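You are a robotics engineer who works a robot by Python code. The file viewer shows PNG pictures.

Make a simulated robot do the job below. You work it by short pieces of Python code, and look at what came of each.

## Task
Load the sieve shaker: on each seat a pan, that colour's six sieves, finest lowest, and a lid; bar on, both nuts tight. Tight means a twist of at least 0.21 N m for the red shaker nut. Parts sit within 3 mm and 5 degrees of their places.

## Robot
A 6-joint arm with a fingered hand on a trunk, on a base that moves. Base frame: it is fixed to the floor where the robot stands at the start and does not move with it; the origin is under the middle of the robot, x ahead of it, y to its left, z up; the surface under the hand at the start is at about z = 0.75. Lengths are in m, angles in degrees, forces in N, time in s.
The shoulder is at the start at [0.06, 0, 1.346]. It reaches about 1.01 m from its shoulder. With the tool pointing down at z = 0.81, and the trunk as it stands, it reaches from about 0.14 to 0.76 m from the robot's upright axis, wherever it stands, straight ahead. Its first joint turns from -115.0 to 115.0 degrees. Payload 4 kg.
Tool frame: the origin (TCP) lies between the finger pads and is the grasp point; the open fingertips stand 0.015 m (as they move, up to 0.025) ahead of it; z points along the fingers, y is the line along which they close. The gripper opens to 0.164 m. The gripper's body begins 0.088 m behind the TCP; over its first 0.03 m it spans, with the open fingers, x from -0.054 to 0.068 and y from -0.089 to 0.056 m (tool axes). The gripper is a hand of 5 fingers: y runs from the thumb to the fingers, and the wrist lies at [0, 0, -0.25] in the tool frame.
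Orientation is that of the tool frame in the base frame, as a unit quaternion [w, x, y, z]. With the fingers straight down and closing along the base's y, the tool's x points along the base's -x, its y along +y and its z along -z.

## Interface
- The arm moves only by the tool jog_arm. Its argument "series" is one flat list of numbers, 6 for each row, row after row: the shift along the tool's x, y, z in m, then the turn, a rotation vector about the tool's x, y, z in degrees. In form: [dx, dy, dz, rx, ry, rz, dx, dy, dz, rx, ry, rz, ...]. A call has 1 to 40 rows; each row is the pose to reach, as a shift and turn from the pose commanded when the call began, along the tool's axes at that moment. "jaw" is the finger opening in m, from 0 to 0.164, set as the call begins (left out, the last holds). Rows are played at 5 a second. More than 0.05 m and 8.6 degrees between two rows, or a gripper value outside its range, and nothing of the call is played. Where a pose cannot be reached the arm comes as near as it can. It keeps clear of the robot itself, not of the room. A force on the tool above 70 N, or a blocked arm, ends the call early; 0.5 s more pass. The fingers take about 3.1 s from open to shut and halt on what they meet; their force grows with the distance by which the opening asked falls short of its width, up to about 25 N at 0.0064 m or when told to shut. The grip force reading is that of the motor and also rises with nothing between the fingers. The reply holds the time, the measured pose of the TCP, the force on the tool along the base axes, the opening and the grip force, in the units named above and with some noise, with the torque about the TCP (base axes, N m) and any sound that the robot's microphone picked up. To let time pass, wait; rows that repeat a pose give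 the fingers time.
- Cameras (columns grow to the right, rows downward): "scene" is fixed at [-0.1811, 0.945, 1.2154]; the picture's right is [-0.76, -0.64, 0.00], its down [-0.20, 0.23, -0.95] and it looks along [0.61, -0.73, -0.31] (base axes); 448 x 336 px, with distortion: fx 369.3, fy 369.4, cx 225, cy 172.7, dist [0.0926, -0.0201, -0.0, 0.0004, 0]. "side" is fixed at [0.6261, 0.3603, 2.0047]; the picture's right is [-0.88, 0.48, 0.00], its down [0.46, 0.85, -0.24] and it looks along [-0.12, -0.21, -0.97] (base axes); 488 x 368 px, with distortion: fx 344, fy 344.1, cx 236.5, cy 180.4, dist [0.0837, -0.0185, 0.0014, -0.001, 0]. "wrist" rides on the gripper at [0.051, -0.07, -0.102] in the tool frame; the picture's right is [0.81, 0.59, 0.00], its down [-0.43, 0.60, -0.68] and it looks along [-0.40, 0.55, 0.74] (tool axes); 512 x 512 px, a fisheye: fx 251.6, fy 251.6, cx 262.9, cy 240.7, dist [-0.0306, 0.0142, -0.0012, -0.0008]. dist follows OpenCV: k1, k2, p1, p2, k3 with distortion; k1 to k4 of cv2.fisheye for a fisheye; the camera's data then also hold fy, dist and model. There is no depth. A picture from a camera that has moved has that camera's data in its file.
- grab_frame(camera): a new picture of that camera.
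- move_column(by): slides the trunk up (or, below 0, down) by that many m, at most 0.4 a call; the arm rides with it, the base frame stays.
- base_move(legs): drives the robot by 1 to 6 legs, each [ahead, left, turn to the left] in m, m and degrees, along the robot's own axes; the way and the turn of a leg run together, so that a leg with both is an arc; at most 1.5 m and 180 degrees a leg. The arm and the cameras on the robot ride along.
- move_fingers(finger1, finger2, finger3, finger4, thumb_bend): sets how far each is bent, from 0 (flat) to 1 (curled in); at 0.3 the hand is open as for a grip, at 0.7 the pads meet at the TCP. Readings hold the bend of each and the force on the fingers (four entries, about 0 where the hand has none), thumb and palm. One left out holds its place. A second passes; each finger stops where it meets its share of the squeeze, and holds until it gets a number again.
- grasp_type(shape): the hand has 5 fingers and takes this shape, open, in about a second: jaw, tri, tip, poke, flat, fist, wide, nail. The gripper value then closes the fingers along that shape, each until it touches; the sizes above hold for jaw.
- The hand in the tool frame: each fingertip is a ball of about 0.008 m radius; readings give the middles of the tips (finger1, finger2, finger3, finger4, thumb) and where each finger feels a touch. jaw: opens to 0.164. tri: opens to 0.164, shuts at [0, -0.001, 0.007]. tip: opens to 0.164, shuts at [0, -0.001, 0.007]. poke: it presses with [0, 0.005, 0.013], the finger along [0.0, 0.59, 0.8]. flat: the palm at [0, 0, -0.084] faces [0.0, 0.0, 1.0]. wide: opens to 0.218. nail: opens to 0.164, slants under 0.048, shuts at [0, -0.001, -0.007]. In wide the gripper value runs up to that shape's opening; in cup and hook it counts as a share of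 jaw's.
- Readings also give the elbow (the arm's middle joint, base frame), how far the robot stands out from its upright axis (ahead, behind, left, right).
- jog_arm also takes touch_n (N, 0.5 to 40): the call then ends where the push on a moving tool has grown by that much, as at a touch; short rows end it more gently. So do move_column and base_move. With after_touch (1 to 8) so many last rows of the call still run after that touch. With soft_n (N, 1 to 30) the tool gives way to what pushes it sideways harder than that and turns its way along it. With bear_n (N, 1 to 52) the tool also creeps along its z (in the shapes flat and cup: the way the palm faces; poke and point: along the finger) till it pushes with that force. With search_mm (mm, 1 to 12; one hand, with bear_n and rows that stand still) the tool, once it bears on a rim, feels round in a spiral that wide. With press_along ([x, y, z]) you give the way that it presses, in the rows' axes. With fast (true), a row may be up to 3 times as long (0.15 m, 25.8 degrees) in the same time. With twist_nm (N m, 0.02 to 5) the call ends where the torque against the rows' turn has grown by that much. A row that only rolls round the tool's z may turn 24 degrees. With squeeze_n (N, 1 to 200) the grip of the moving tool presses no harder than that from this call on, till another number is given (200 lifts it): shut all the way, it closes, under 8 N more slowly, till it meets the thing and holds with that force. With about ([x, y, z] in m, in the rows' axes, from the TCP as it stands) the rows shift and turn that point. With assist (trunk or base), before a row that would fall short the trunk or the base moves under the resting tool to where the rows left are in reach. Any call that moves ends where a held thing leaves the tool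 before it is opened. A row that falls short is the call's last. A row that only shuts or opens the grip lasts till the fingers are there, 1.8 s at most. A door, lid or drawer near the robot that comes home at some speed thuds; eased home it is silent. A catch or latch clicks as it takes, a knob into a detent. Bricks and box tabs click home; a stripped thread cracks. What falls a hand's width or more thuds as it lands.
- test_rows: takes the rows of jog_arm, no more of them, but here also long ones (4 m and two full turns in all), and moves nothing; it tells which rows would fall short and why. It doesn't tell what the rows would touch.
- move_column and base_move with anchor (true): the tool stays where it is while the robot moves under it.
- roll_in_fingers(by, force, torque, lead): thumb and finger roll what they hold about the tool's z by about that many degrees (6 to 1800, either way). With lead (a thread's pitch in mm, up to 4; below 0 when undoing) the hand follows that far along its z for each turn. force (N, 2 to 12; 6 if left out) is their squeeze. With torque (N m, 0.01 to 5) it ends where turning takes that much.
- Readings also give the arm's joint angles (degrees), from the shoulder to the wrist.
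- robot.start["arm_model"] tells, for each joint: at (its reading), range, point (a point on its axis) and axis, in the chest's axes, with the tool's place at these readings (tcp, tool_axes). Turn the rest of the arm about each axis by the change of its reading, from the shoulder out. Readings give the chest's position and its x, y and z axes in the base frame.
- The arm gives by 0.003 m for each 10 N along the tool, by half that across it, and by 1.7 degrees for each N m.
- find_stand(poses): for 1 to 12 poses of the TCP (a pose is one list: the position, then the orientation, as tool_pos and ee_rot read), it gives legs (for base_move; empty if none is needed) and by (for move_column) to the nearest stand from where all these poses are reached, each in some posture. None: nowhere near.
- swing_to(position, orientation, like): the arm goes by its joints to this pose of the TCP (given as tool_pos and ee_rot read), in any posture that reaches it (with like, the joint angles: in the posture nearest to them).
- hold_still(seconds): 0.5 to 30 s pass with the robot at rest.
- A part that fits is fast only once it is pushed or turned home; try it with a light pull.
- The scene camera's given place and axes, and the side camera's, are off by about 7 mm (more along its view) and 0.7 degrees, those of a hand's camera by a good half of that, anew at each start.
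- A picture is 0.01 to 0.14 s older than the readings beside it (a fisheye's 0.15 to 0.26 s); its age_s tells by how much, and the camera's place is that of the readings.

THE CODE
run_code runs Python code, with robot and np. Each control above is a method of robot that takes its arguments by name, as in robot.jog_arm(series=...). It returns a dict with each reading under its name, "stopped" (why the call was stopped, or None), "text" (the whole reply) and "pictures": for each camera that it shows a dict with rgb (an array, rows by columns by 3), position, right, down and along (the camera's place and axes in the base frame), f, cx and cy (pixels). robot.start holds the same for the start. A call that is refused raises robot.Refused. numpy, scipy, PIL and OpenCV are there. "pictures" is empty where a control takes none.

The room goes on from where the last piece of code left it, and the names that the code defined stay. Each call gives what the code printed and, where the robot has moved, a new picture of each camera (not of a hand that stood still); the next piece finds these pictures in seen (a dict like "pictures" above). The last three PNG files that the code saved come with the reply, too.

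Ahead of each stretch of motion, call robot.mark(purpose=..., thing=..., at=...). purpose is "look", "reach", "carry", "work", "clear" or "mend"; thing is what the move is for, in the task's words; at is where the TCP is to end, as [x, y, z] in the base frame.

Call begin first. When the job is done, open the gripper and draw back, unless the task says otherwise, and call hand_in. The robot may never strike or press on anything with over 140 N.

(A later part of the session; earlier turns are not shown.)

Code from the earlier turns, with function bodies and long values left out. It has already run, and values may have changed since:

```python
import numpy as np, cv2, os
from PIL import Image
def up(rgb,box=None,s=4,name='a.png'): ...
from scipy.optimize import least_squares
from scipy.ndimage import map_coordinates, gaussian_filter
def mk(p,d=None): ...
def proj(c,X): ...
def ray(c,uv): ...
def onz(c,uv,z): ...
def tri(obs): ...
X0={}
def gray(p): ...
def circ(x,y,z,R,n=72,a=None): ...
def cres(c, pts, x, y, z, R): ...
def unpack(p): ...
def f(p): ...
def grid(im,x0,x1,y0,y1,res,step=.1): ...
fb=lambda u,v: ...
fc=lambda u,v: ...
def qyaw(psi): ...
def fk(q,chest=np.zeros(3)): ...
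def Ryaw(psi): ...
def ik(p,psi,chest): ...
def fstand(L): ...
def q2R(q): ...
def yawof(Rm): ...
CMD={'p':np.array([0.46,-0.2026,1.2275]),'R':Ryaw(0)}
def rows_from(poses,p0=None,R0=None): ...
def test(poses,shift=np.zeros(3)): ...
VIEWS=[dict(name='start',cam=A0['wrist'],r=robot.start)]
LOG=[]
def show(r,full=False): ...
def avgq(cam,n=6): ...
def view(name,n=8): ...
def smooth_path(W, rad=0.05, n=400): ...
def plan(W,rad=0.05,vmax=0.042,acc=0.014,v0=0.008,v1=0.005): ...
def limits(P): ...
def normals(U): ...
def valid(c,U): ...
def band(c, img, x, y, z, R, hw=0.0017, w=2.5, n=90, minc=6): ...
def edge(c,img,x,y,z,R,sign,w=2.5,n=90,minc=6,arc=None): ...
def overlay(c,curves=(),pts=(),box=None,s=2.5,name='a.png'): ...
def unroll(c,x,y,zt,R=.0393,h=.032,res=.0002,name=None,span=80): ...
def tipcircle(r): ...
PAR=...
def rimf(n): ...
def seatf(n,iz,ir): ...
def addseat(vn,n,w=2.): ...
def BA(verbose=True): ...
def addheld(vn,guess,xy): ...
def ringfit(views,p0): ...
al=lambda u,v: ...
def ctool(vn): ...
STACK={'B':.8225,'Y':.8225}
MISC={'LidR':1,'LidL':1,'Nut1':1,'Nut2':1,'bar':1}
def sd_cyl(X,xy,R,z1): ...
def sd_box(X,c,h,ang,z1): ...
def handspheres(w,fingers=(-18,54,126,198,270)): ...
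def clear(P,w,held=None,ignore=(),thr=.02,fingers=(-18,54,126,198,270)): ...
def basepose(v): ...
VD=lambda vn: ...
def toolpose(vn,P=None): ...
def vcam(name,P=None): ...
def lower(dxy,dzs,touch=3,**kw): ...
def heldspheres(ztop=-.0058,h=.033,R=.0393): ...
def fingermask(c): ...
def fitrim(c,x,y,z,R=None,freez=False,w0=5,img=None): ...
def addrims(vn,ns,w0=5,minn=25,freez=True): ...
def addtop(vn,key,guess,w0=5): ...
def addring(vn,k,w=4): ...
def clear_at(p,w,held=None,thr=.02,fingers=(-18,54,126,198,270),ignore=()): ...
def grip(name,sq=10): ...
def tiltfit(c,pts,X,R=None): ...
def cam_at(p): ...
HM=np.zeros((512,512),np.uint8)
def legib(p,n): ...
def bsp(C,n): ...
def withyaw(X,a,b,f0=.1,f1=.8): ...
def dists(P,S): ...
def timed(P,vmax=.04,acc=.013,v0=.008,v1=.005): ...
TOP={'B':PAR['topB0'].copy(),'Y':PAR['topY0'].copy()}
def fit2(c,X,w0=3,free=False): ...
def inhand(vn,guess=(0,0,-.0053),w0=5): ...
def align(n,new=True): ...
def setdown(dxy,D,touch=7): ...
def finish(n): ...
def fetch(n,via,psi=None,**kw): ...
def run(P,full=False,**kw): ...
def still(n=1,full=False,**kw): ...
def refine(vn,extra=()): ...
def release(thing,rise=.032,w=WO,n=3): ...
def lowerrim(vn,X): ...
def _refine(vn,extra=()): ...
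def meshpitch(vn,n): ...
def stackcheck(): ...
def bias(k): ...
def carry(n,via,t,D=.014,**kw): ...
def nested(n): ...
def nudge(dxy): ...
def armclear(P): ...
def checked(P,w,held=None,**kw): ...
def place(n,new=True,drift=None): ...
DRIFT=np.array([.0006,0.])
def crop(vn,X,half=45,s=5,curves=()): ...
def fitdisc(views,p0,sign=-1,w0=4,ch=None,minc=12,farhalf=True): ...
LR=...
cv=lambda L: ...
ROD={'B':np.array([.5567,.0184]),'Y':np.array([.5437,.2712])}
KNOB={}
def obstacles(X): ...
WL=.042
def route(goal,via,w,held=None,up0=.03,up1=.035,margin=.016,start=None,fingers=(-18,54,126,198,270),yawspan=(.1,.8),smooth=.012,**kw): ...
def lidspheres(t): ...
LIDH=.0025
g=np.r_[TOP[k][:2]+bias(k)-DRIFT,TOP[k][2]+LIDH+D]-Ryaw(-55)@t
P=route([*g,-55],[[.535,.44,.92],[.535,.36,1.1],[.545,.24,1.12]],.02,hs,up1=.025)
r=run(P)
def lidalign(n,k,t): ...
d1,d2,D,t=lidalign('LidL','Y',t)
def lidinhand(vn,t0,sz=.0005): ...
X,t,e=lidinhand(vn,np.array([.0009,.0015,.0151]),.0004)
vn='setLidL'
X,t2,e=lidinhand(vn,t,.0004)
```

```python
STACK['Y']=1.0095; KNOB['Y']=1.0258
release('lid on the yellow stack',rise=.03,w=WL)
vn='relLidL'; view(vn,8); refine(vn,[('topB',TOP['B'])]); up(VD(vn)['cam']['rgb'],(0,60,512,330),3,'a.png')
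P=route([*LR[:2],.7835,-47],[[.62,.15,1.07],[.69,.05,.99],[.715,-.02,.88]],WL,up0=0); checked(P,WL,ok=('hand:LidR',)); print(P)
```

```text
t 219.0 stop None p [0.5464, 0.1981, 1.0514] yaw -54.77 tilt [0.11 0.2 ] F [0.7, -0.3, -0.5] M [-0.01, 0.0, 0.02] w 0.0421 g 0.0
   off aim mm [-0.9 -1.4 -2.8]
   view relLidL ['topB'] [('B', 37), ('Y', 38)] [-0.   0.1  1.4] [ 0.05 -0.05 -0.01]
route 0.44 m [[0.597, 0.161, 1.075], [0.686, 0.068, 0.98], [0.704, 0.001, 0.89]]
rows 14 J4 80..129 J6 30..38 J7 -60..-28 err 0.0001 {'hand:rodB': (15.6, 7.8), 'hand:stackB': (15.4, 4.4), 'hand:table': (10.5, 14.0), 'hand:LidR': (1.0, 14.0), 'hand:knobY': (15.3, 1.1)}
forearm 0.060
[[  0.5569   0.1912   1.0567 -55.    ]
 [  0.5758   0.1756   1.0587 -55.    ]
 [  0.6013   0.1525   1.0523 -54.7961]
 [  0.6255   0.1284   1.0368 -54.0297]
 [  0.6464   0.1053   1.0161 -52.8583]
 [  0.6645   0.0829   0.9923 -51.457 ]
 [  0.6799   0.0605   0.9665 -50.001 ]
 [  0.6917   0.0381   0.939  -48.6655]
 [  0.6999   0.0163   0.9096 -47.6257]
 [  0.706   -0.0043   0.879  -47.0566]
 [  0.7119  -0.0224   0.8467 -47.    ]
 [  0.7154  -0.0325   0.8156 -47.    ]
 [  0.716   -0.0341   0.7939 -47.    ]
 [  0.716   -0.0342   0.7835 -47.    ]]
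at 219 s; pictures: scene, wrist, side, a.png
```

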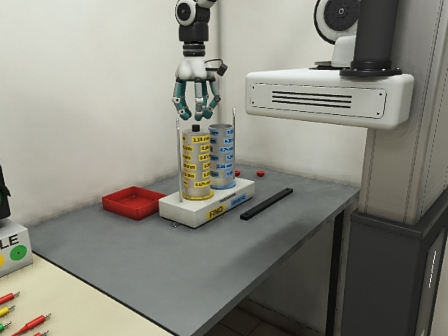

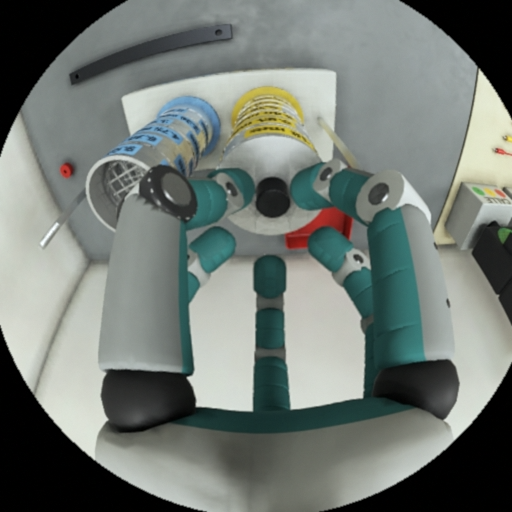

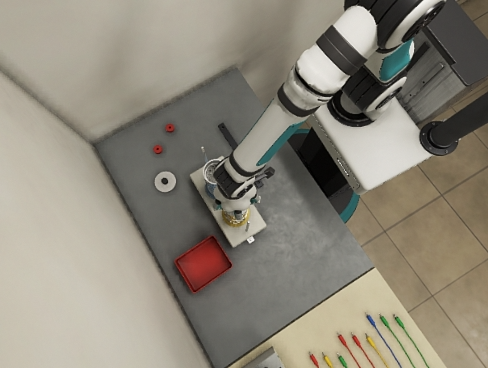

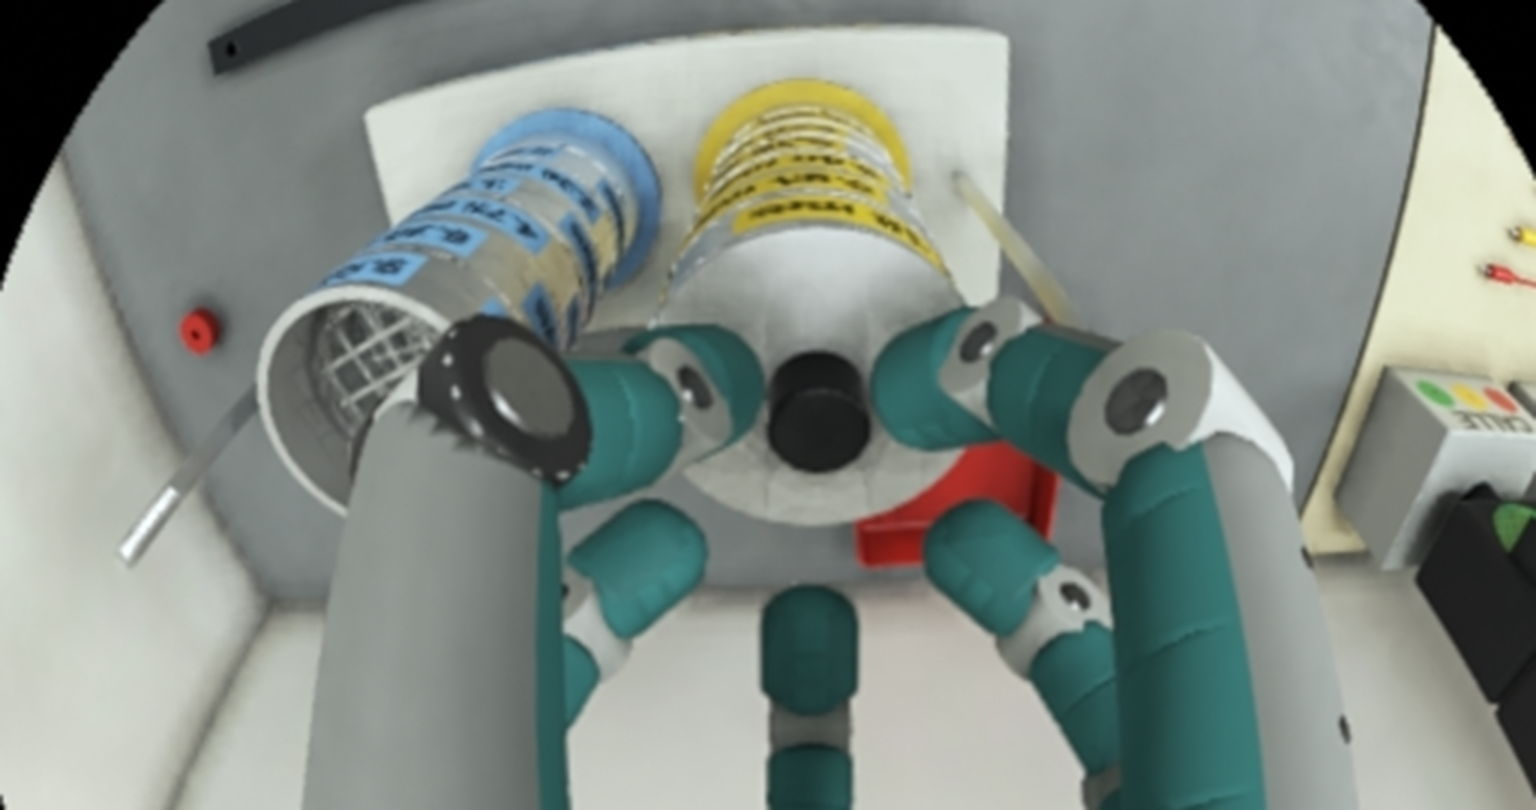

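```python
robot.mark(purpose='reach',thing='second lid',at=[*map(float,LR[:2]),0.7835])
r=run(P); assert r['stopped'] is None
r=still(2,jaw=0.0,squeeze_n=8); print(r['finger forces'],tipcircle(r)[0]); assert .012<r['width']<.02
v=view('gripLidR',8); refine('gripLidR'); p,Rm=toolpose('gripLidR'); tc=tipcircle(r)[0]
X,t,e=lidinhand('gripLidR',np.array([tc[0]+.0006,tc[1]+.0003,p[2]-.7665]),.0007)
overlay(vcam('gripLidR'),[circ(*X,.0391,60)],[e],box=(170,110,380,290),s=4,name='b.png')
MISC.pop('LidR')
D=.016; k='B'; g=np.r_[TOP[k][:2]+bias(k)-DRIFT,TOP[k][2]+LIDH+D]-Ryaw(-47)@t
hs=lidspheres(t); P=route([*g,-47],[[.705,0,.9],[.675,.06,1.02],[.59,.09,1.08]],.02,hs,up1=.022); checked(P,.02,hs); print(P)
robot.mark(purpose='carry',thing='lid onto the blue stack',at=[float(g[0]),float(g[1]),float(g[2]-D)])
r=run(P); assert r['stopped'] is None; print(r['finger forces'],tipcircle(r)[0])
d1,d2,D,t=lidalign('LidR','B',t)
```

```text
t 222.3 stop None p [0.7162, -0.0336, 0.7829] yaw -47.18 tilt [0.05 0.11] F [-0.2, -0.3, -0.2] M [0.04, 0.0, -0.01] w 0.0421 g 0.1
   off aim mm [ 0.2  0.6 -0.6]
t 224.7 stop None p [0.7167, -0.0332, 0.7828] yaw -46.67 tilt [0.05 0.11] F [-0.2, 0.0, 0.5] M [-0.01, 0.01, -0.02] w 0.0145 g 7.5
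[5.5, 8.2, 8.6, 6.6, 8.8, 0.0] [0.0008 0.0009 0.0164]
   view gripLidR [] [] [0. 0. 0.] [0. 0. 0.]
   lid in hand mm [ 1.   0.6 15.4] 60 0.09 [ 0.7161 -0.0326  0.767 ]
route 0.42 m [[0.697, -0.016, 0.905], [0.662, 0.017, 1.022], [0.602, 0.062, 1.093]]
rows 14 J4 81..130 J6 31..42 J7 -60..-51 err 0.0001 {'hand:table': (9.4, 0.0), 'held:rodB': (15.6, 10.6), 'held:stackB': (9.0, 14.0), 'held:table': (0.5, 0.0)}
forearm 0.067
[[  0.7163  -0.0337   0.796  -47.    ]
 [  0.7144  -0.0319   0.8215 -47.    ]
 [  0.7079  -0.0261   0.8569 -47.    ]
 [  0.6992  -0.018    0.8933 -47.    ]
 [  0.6895  -0.0088   0.9293 -47.    ]
 [  0.6785   0.0014   0.9646 -47.    ]
 [  0.6654   0.013    0.9987 -47.    ]
 [  0.649    0.0265   1.0306 -47.    ]
 [  0.628    0.0421   1.0586 -47.    ]
 [  0.6036   0.0586   1.0772 -47.    ]
 [  0.5804   0.0724   1.0797 -47.    ]
 [  0.5603   0.0831   1.0685 -47.    ]
 [  0.5528   0.087    1.0514 -47.    ]
 [  0.5524   0.0872   1.0407 -47.    ]]
t 228.1 stop None p [0.5508, 0.0862, 1.0411] yaw -46.67 tilt [-0.11  0.05] F [0.9, -0.7, 0.4] M [-0.03, 0.0, 0.01] w 0.0145 g 8.3
   off aim mm [-1.6 -1.   0.4]
[6.0, 8.8, 9.5, 7.4, 8.5, 0.1] [0.0009 0.0009 0.0163]
   view hovLidR [] [('B', 34), ('Y', 34)] [0.1 0.1 0.2] [ 0.01 -0.   -0.02]
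   lid in hand mm [ 0.8  0.6 15.1] 46 0.2 [0.5517 0.0881 1.0258]
   lower rim vs known [-0.3  0.2] 51 42 0.13
   shift by rim [ 0.2 -0.4] by landmarks [ 0.5 -0.5] D 16.5
at 228 s; pictures: scene, wrist, side, b.png, a.png
```

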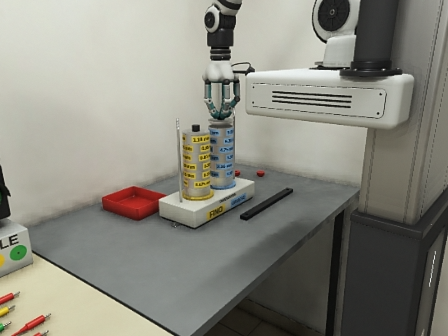

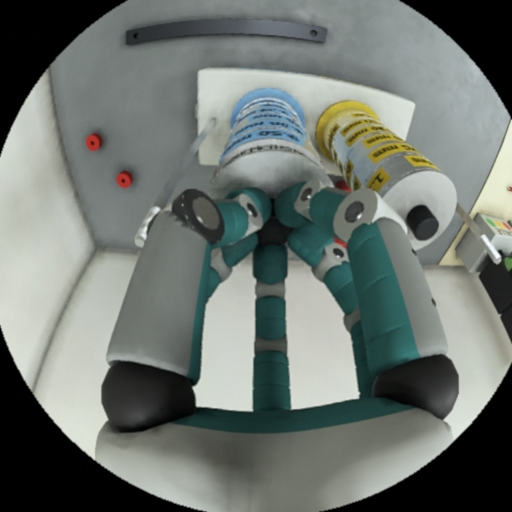

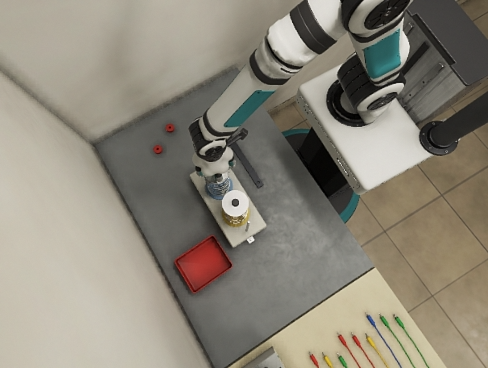

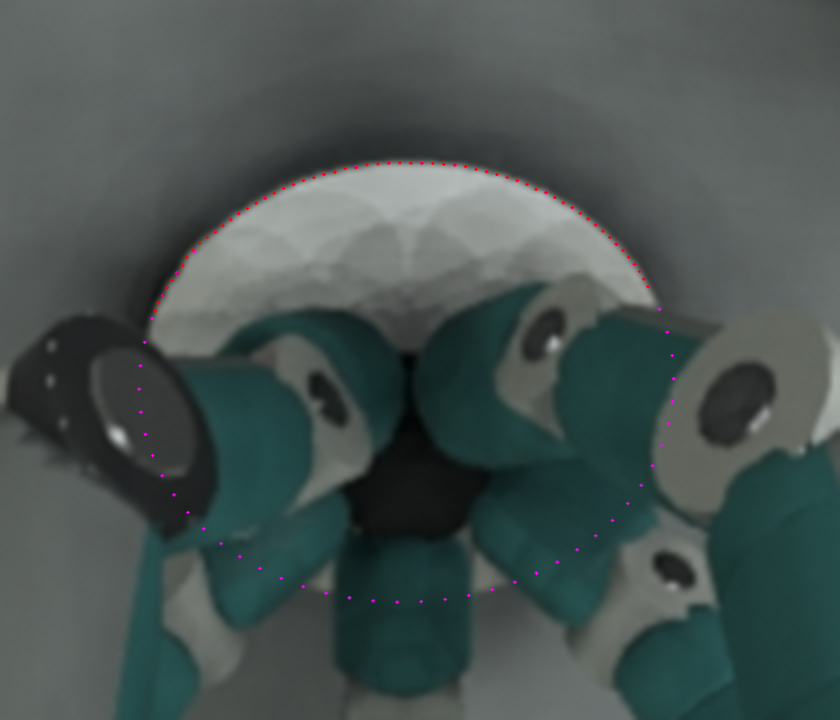

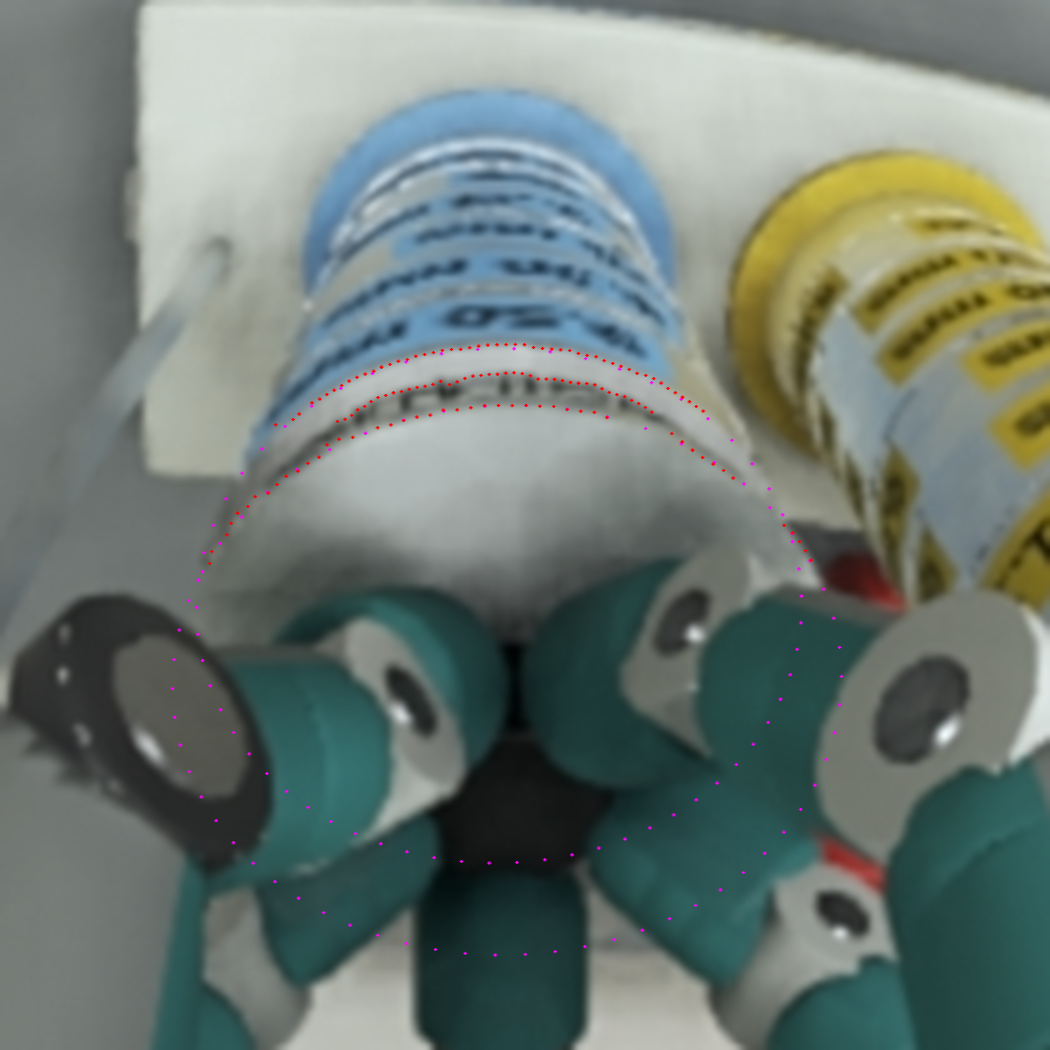

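```python
ok=setdown(np.array([.0006,.0003]),.0165,touch=9)
vn='setLidR'; view(vn,8); refine(vn); X,t2,e=lidinhand(vn,t,.0004)
print('vs rim',((X-TOP['B'])*1e3).round(1),'vs seat',((X[:2]-PAR['SeatB'])*1e3).round(1))
assert LOG[-1]['stopped'] and abs(X[2]-TOP['B'][2]-LIDH)<.0016
off=X[:2]-PAR['SeatB']
if np.linalg.norm(off)>.0018: nudge(-off*.6)
STACK['B']=1.0095; KNOB['B']=1.0258
release('lid on the blue stack',rise=.03,w=WL)
vn='relLidR'; view(vn,10); refine(vn); up(VD(vn)['cam']['rgb'],(0,0,512,330),3,'a.png')
overlay(mk(VD(vn)['scene'],PAR['scene']),[],box=(165,95,245,215),s=10,name='b.png')
```

```text
t 230.6 stop stopped in row 10: the force on the tool changed by as much as was asked; the commanded pose now lies on the row's line, as far along as the tool got p [0.5531, 0.0882, 1.0243] yaw -46.67 tilt [0.05 0.11] F [-0.5, -0.1, 1.7] M [0.06, -0.02, -0.02] w 0.0139 g 8.3
   off aim mm [0.7 0.8 6.9]
   went [  1.3   1.1 -16.6]
   expected 16.5 went 16.6 OK
   view setLidR [] [('B', 33), ('Y', 34)] [0.5 0.  0.1] [ 0.   -0.02 -0.01]
   lid in hand mm [ 1.   0.8 15.1] 36 0.09 [0.5533 0.0893 1.0086]
vs rim [1.1 1.7 1.8] vs seat [0.1 0.3]
t 233.8 stop None p [0.5512, 0.0878, 1.0532] yaw -46.67 tilt [0. 0.] F [0.1, 0.7, 0.3] M [-0.01, -0.01, -0.01] w 0.0427 g 0.1
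   off aim mm [-2.3 -0.2 -0.5]
   view relLidR [] [('B', 34), ('Y', 33)] [1.3 0.3 0.3] [ 0.02 -0.05  0.  ]
at 234 s; pictures: scene, wrist, side, a.png, b.png
```

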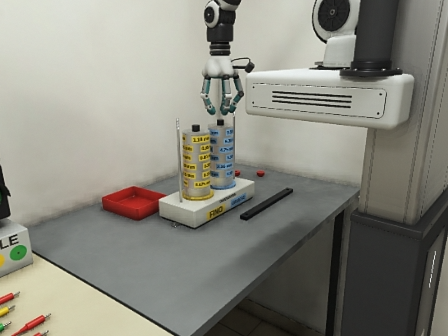

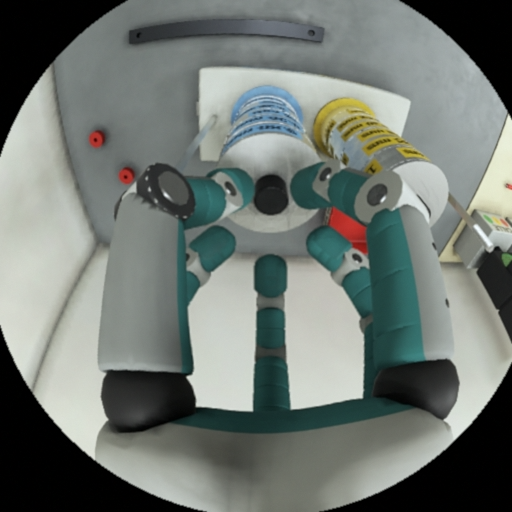

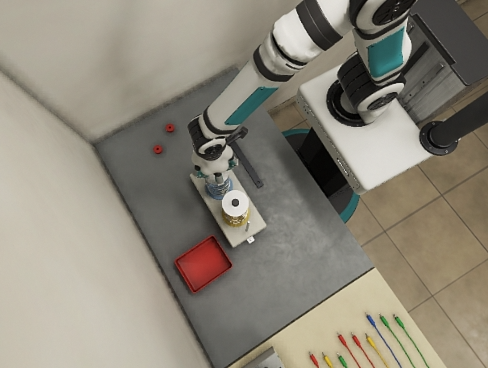

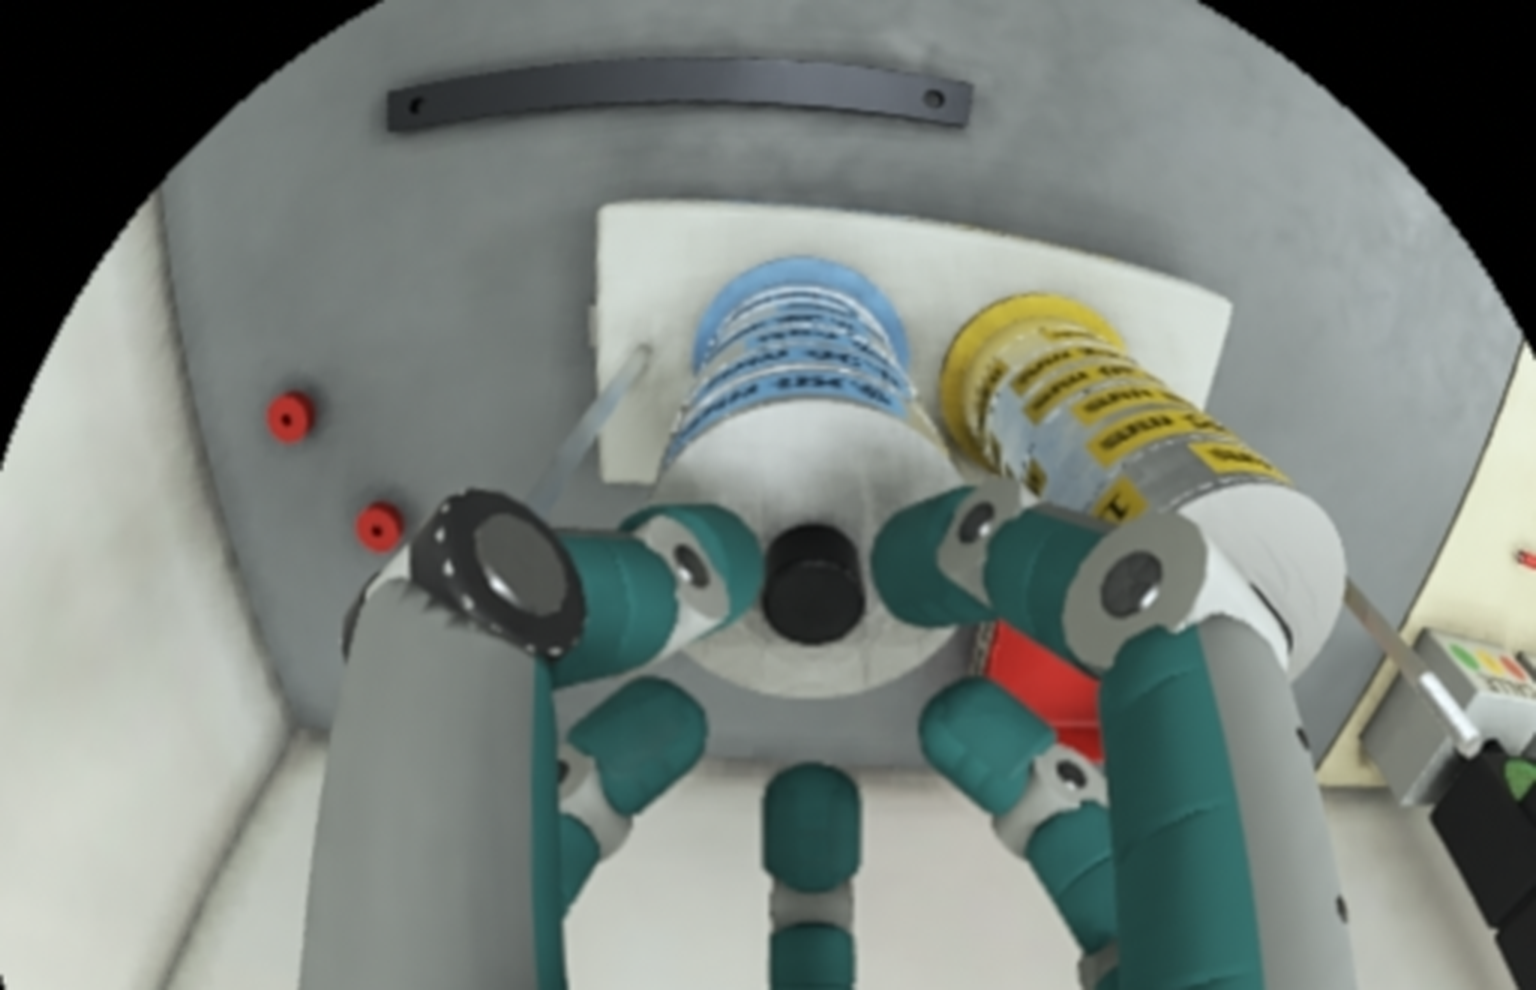

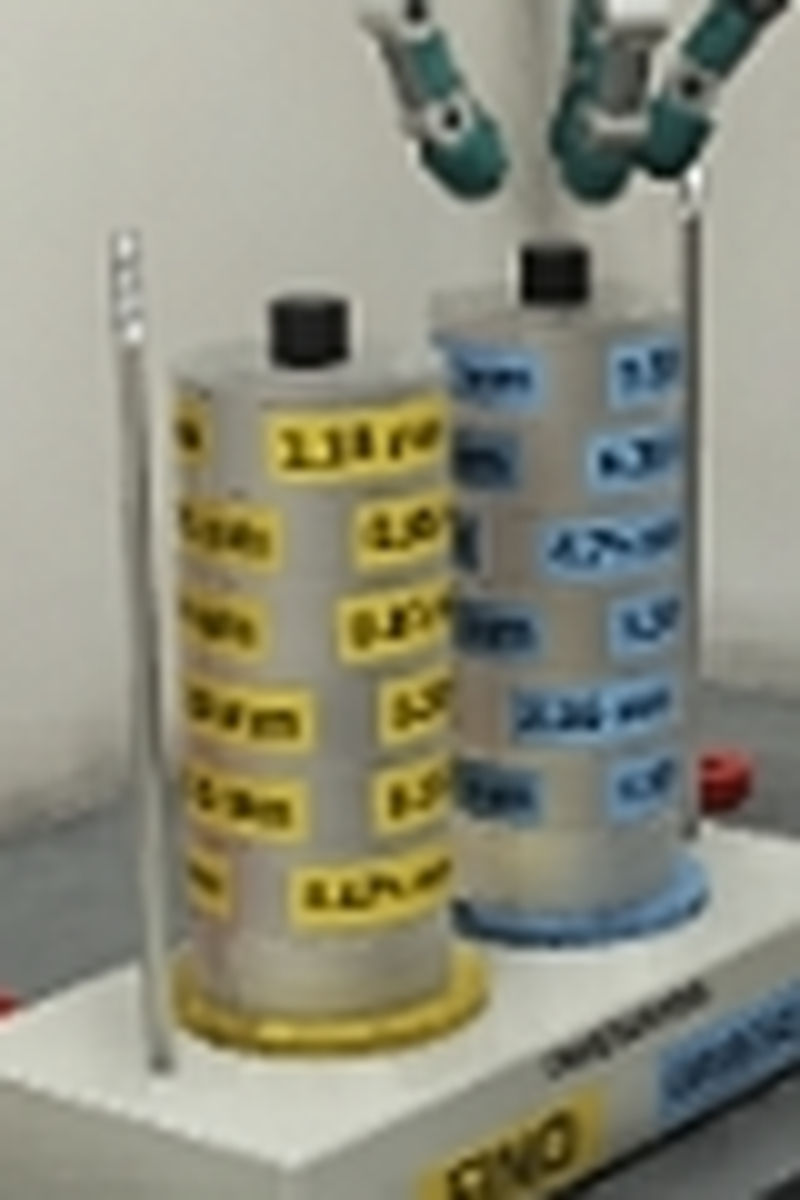

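```python
vs=['hoverPanR','hoverSeatB','setPanB','relPanB','hoverSeatY','relPanY','passFront','gripY_a','gripB_a','gripY_b','gripB_c']
H1,H2=X0['H1'].copy(),X0['H2'].copy()
ims=[]
for Hh in(H1,H2):
    for vn in vs:
        c=vcam(vn); u=proj(c,Hh)
        if valid(c,u)[0] and (Hh-c['C'])@c['R'][:,2]>0 and not HM[int(u[0,1]),int(u[0,0])]:
            cc=dict(c); cc['rgb']=np.clip(c['f32']*1.8,0,255).astype(np.uint8)
            im=crop(cc,Hh,half=28,s=6,curves=[circ(*Hh,.005,16)]); cv2.putText(im,vn+' %d,%d'%(int(u[0,0]-28),int(u[0,1]-28)),(3,14),0,.5,(255,255,0),1); ims.append(im)
print(len(ims))
while len(ims)%4: ims.append(np.zeros_like(ims[0]))
Image.fromarray(np.vstack([np.hstack(ims[i:i+4]) for i in range(0,len(ims),4)])).save('a.png')
```

```text
12
at 234 s; pictures: t.png, a.png
```

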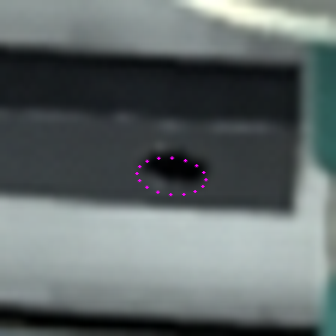

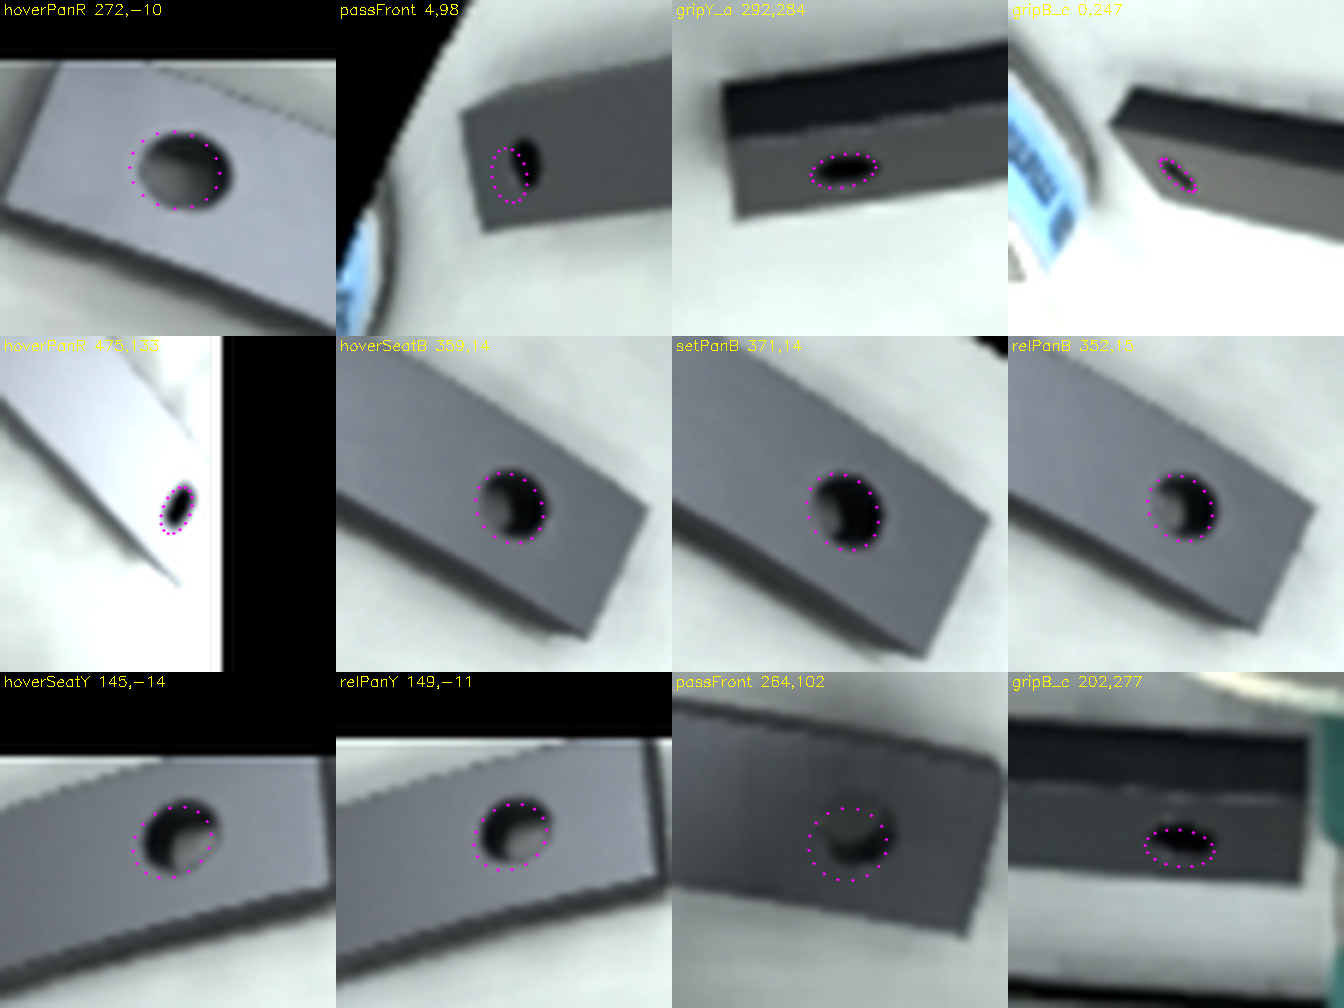

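```python
h1=fitdisc(['hoverPanR','passFront','gripY_a','gripB_a','relLidR','hovLidR','relB_e','relB_d'],[*H1,.005],sign=1,w0=2.5,minc=6,farhalf=False)
h2=fitdisc(['hoverPanR','hoverSeatB','setPanB','relPanB','hoverSeatY','relPanY','gripB_c','relB_d','relY_b'],[*H2,.005],sign=1,w0=2.5,minc=6,farhalf=False)
print('spacing',np.linalg.norm(h1[:2]-h2[:2]),'dir',np.degrees(np.arctan2(*(h2[:2]-h1[:2])[::-1])))
px=lambda o,tile,u:np.array(o)+(np.array(u)-tile+.5)/6-.5
cB,cY,cS=vcam('gripB_c'),vcam('gripY_a'),vcam('hoverSeatB')
ft=tri([(cB,px((202,277),(1008,672),(1305,797))),(cS,px((359,14),(336,336),(650,508))),(vcam('relPanB'),px((352,15),(1008,336),(1317,507)))]); print('front top',ft)
bt=tri([(cB,px((202,277),(1008,672),(1301,886))),(cS,px((359,14),(336,336),(587,640))),(vcam('passFront'),px((264,102),(672,672),(968,938)))]); print('back top',bt,np.linalg.norm(ft[0]-bt[0]))
def zat(c,uv,xy):
    d=ray(c,uv)[0]; s=(np.array(xy)-c['C'][:2])@d[:2]/(d[:2]@d[:2]); return c['C'][2]+s*d[2]
print('thickness',zat(cB,px((202,277),(1008,672),(1305,797)),ft[0][:2]),zat(cB,px((202,277),(1008,672),(1310,738)),ft[0][:2]))
q=onz(cY,px((292,284),(672,0),(730,138)),h1[2])[0]; print(q,zat(cY,px((292,284),(672,0),(722,83)),q[:2]),onz(cY,px((292,284),(672,0),(735,220)),h1[2]))
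ims=[]
for k in'BY':
    Xr=np.r_[ROD[k],1.053]
    for v in VIEWS:
        vn=v['name']
        if 'v_'+vn not in PAR or not(vn[:3] in('hov','set','rel','aft','sta')): continue
        c=vcam(vn); u=proj(c,Xr)
        if valid(c,u)[0] and (Xr-c['C'])@c['R'][:,2]>0 and (u[0,0]<66 or u[0,0]>478 or vn in('start','afterbase','hovLidR')) and len(ims)<40:
            ims.append((k,vn,u[0].round()))
print(ims)
```

```text
[ 0.4293 -0.1193  0.7675  0.005 ] [100, 22, 84, 73, 80] 0.32
[0.416  0.1341 0.7682 0.0049] [100, 100, 100, 100, 100, 100, 96, 100, 100] 0.21
spacing 0.25376071162941544 dir 92.99963622333419
front top (array([0.403 , 0.1512, 0.7679]), [array([0.9, 0.5]), array([-0.3, -0.2]), array([-0.5, -0.4])])
back top (array([0.4262, 0.1523, 0.7679]), [array([ 0.5, -0. ]), array([ 0. , -0.4]), array([-0.5,  0.3])]) 0.023269829507611823
thickness 0.7674579723675349 0.7571499976145328
[ 0.4178 -0.1377  0.7675] 0.7575023757423552 [[ 0.4427 -0.1372  0.7675]]
[('B', 'start', array([295., 271.])), ('B', 'afterbase', array([307., 181.])), ('B', 'relY_f', array([ 10., 291.])), ('B', 'hovY_a', array([ 15., 279.])), ('B', 'setY_a', array([  8., 296.])), ('B', 'relY_a', array([ 27., 264.])), ('B', 'hovLidL', array([ 32., 255.])), ('B', 'setLidL', array([ 22., 272.])), ('B', 'relLidL', array([ 41., 246.])), ('B', 'hovLidR', array([140., 240.])), ('Y', 'start', array([352., 323.])), ('Y', 'afterbase', array([376., 278.])), ('Y', 'relB_b', array([504., 266.])), ('Y', 'hovLidR', array([497., 259.])), ('Y', 'relLidR', array([489., 247.]))]
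at 234 s; pictures: none, as the robot has not moved
```

```python
mid=(PAR['SeatB']+PAR['SeatY'])/2; AX=92.95; ux=np.array([np.cos(np.radians(AX)),np.sin(np.radians(AX))])
ROD={'B':mid-ux*.1267,'Y':mid+ux*.1267}; print(ROD,mid,np.degrees(np.arctan2(*(PAR['SeatY']-PAR['SeatB'])[::-1])))
def rodcurves(k,zt=1.053): return [circ(*ROD[k],z,.004,10) for z in(zt,zt-.015,zt-.03)]
L=[('B','relY_f'),('B','relY_a'),('B','hovLidL'),('B','setLidL'),('B','relLidL'),('B','hovLidR'),('B','afterbase'),('B','relB_c'),('Y','relB_b'),('Y','hovLidR'),('Y','setLidR'),('Y','relLidR')]
ims=[crop(vn,np.r_[ROD[k],1.042],half=22,s=8,curves=rodcurves(k)) for k,vn in L]
Image.fromarray(np.vstack([np.hstack(ims[i:i+4]) for i in range(0,len(ims),4)])).save('a.png')
```

```text
{'B': array([0.557 , 0.0184]), 'Y': array([0.544 , 0.2715])} [0.5505 0.1449] 92.82638926628194
at 234 s; pictures: t.png, a.png
```

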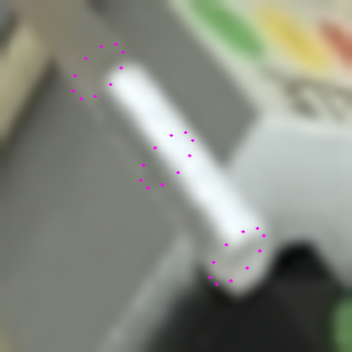

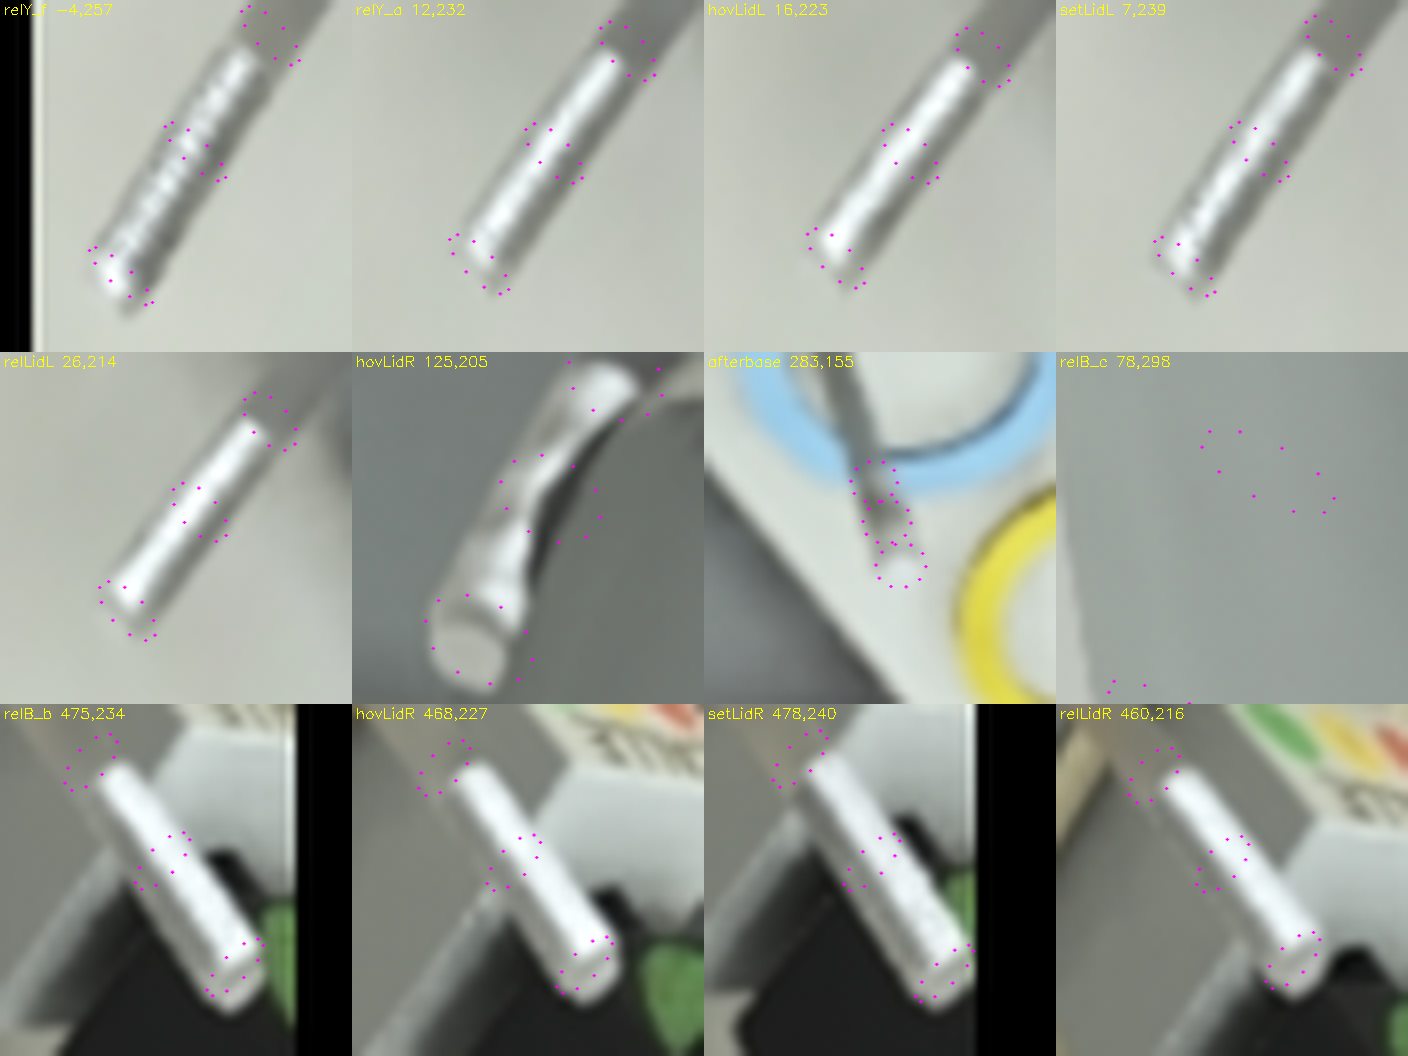

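```python
ZROD=1.054
print(clear_at([*CMD['p'],-47],.164),clear_at([*CMD['p'],-47],.12))
BARC=(h1[:2]+h2[:2])/2; print(BARC)
robot.mark(purpose='reach',thing='bar',at=[*map(float,BARC),0.7725])
```

```text
{} {'hand:rodB': 11.6}
[0.4226 0.0074]
at 234 s; pictures: none, as the robot has not moved
```

```python
r=show(robot.grasp_type(shape='tri'),True)
v=view('triopen',4); up(v['scene']['rgb'],(170,40,280,150),9,'b.png')
```

```text
t 234.7 stop None p [0.5511, 0.0878, 1.0532] yaw -46.67 tilt [-0.06  0.15] F [0.4, -0.6, 0.2] M [-0.01, 0.05, -0.02] w 0.1589 g 0.0
clock: 234.7
tool_pos: [0.5511, 0.0878, 1.0532]
ee_rot: [-0.001, 0.396, 0.918, -0.001]
contact_force: [0.4, -0.6, 0.2]
moment: [-0.01, 0.05, -0.02]
width: 0.1589
finger_force: 0.0
shape: tri
bend: [0.13, 0.31, 0.3, 0.08, 0.31]
finger forces: [0.1, 0.0, 0.0, 0.0, 0.0, 0.0]
fingertips: [[0.1052, -0.0341, -0.004], [0.0516, 0.0716, 0.0082], [-0.0515, 0.0722, 0.0072], [-0.1091, -0.0355, -0.0081], [0.0001, -0.089, 0.0071]]
joint angles: [7.6, 14.7, 0.0, 129.7, -0.1, 35.7, -50.8]
elbow: [0.2894, 0.1192, 1.6089]
trunk travel left (down, up): [-0.807, 0.183]
robot x, y, heading: [0.1011, 0.1382, 0.0]
stands out: [0.55, 0.342, 0.308, 0.308]
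chest position: [0.1017, 0.1403, 1.2777]
chest axes: [[1.0, 0.0, -0.001], [0.0, 1.0, -0.0007], [0.001, 0.0007, 1.0]]
at 235 s; pictures: scene, wrist, side, b.png
```

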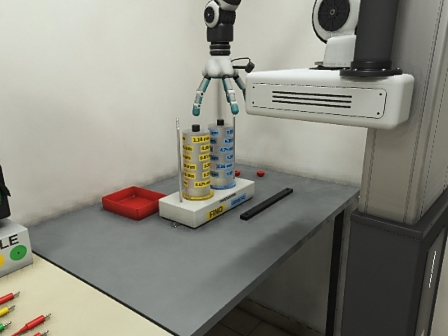

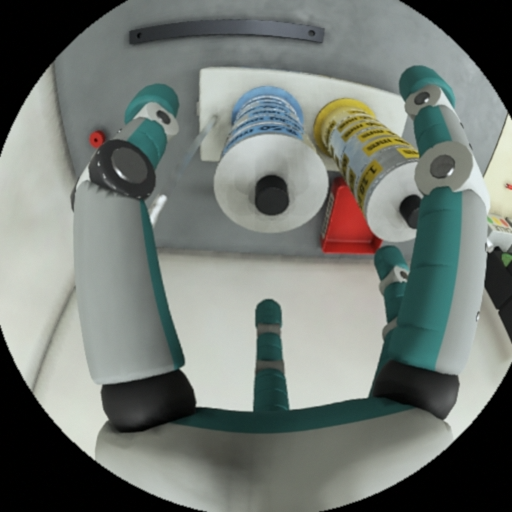

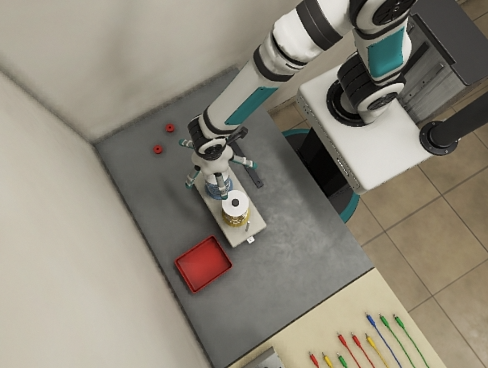

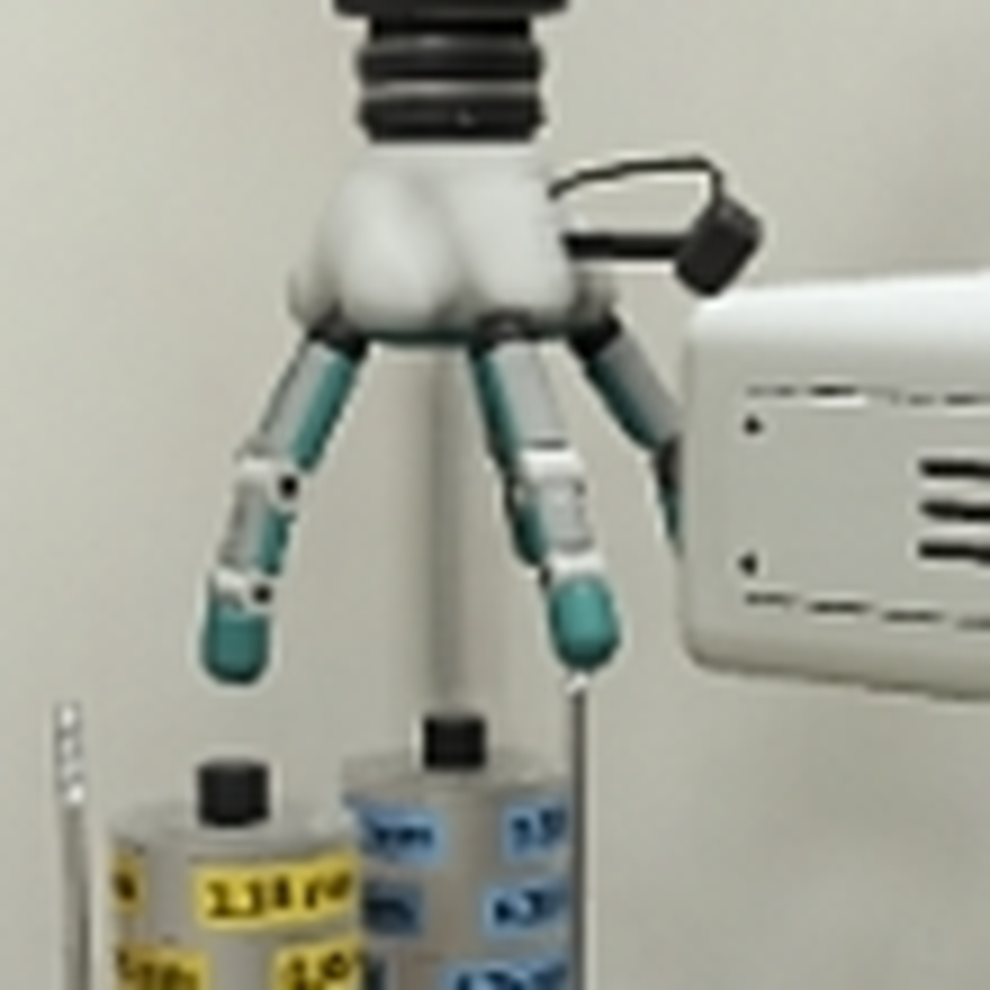

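```python
_hs=handspheres; SHAPE='tri'
def handspheres(w,fingers=(-18,54,126,198,270)):
    if SHAPE=='jaw': return _hs(w,fingers)
    S=list(_hs(w,(54,126,270))); J=np.array([[.046,-.092,.011],[.078,-.057,.0115],[.1,-.032,.0095],[.119,-.011,.009]])
    for a in(-18,198):
        u=np.array([np.cos(np.radians(a)),np.sin(np.radians(a))])
        for i in range(3):
            for t_ in np.linspace(0,1,6):
                j=J[i]*(1-t_)+J[i+1]*t_; S.append([*(u*j[0]),j[1],j[2]])
    return np.array(S)
PSB=92.98-180; WB=.056
g=[BARC[0]+.002,BARC[1],.783,PSB]
P=route(g,[[.49,.06,1.10],[.435,-.02,1.02],[.423,-.01,.88]],WB,up0=.015,up1=.02,margin=.02,yawspan=(.1,.6))
wt=lambda tt:max(WB,.164-.053*max(0,tt*.2-.1))
checked(P,wt); print(P)
```

```text
route 0.40 m [[0.514, 0.064, 1.101], [0.442, 0.021, 1.027], [0.426, 0.009, 0.854]]
rows 15 J4 130..144 J6 -9..39 J7 -53..-28 err 0.0001 {'hand:rodB': (6.8, 5.3), 'hand:shaker': (6.3, 15.0), 'hand:table': (10.0, 15.0), 'hand:bar': (9.9, 15.0)}
forearm 0.067
[[  0.5508   0.0868   1.0671 -47.    ]
 [  0.537    0.0784   1.0827 -47.    ]
 [  0.5166   0.0659   1.0866 -48.2054]
 [  0.4951   0.0529   1.0762 -52.7892]
 [  0.4782   0.0426   1.0596 -59.2434]
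 [  0.4657   0.0349   1.0414 -65.9924]
 [  0.4558   0.0287   1.0217 -72.7415]
 [  0.4475   0.0235   0.9982 -79.4884]
 [  0.4405   0.0189   0.9691 -85.2384]
 [  0.4343   0.0147   0.931  -87.02  ]
 [  0.4301   0.0117   0.8922 -87.02  ]
 [  0.427    0.0094   0.8532 -87.02  ]
 [  0.425    0.0078   0.8177 -87.02  ]
 [  0.4246   0.0075   0.7941 -87.02  ]
 [  0.4246   0.0074   0.783  -87.02  ]]
at 235 s; pictures: scene, wrist, side
```

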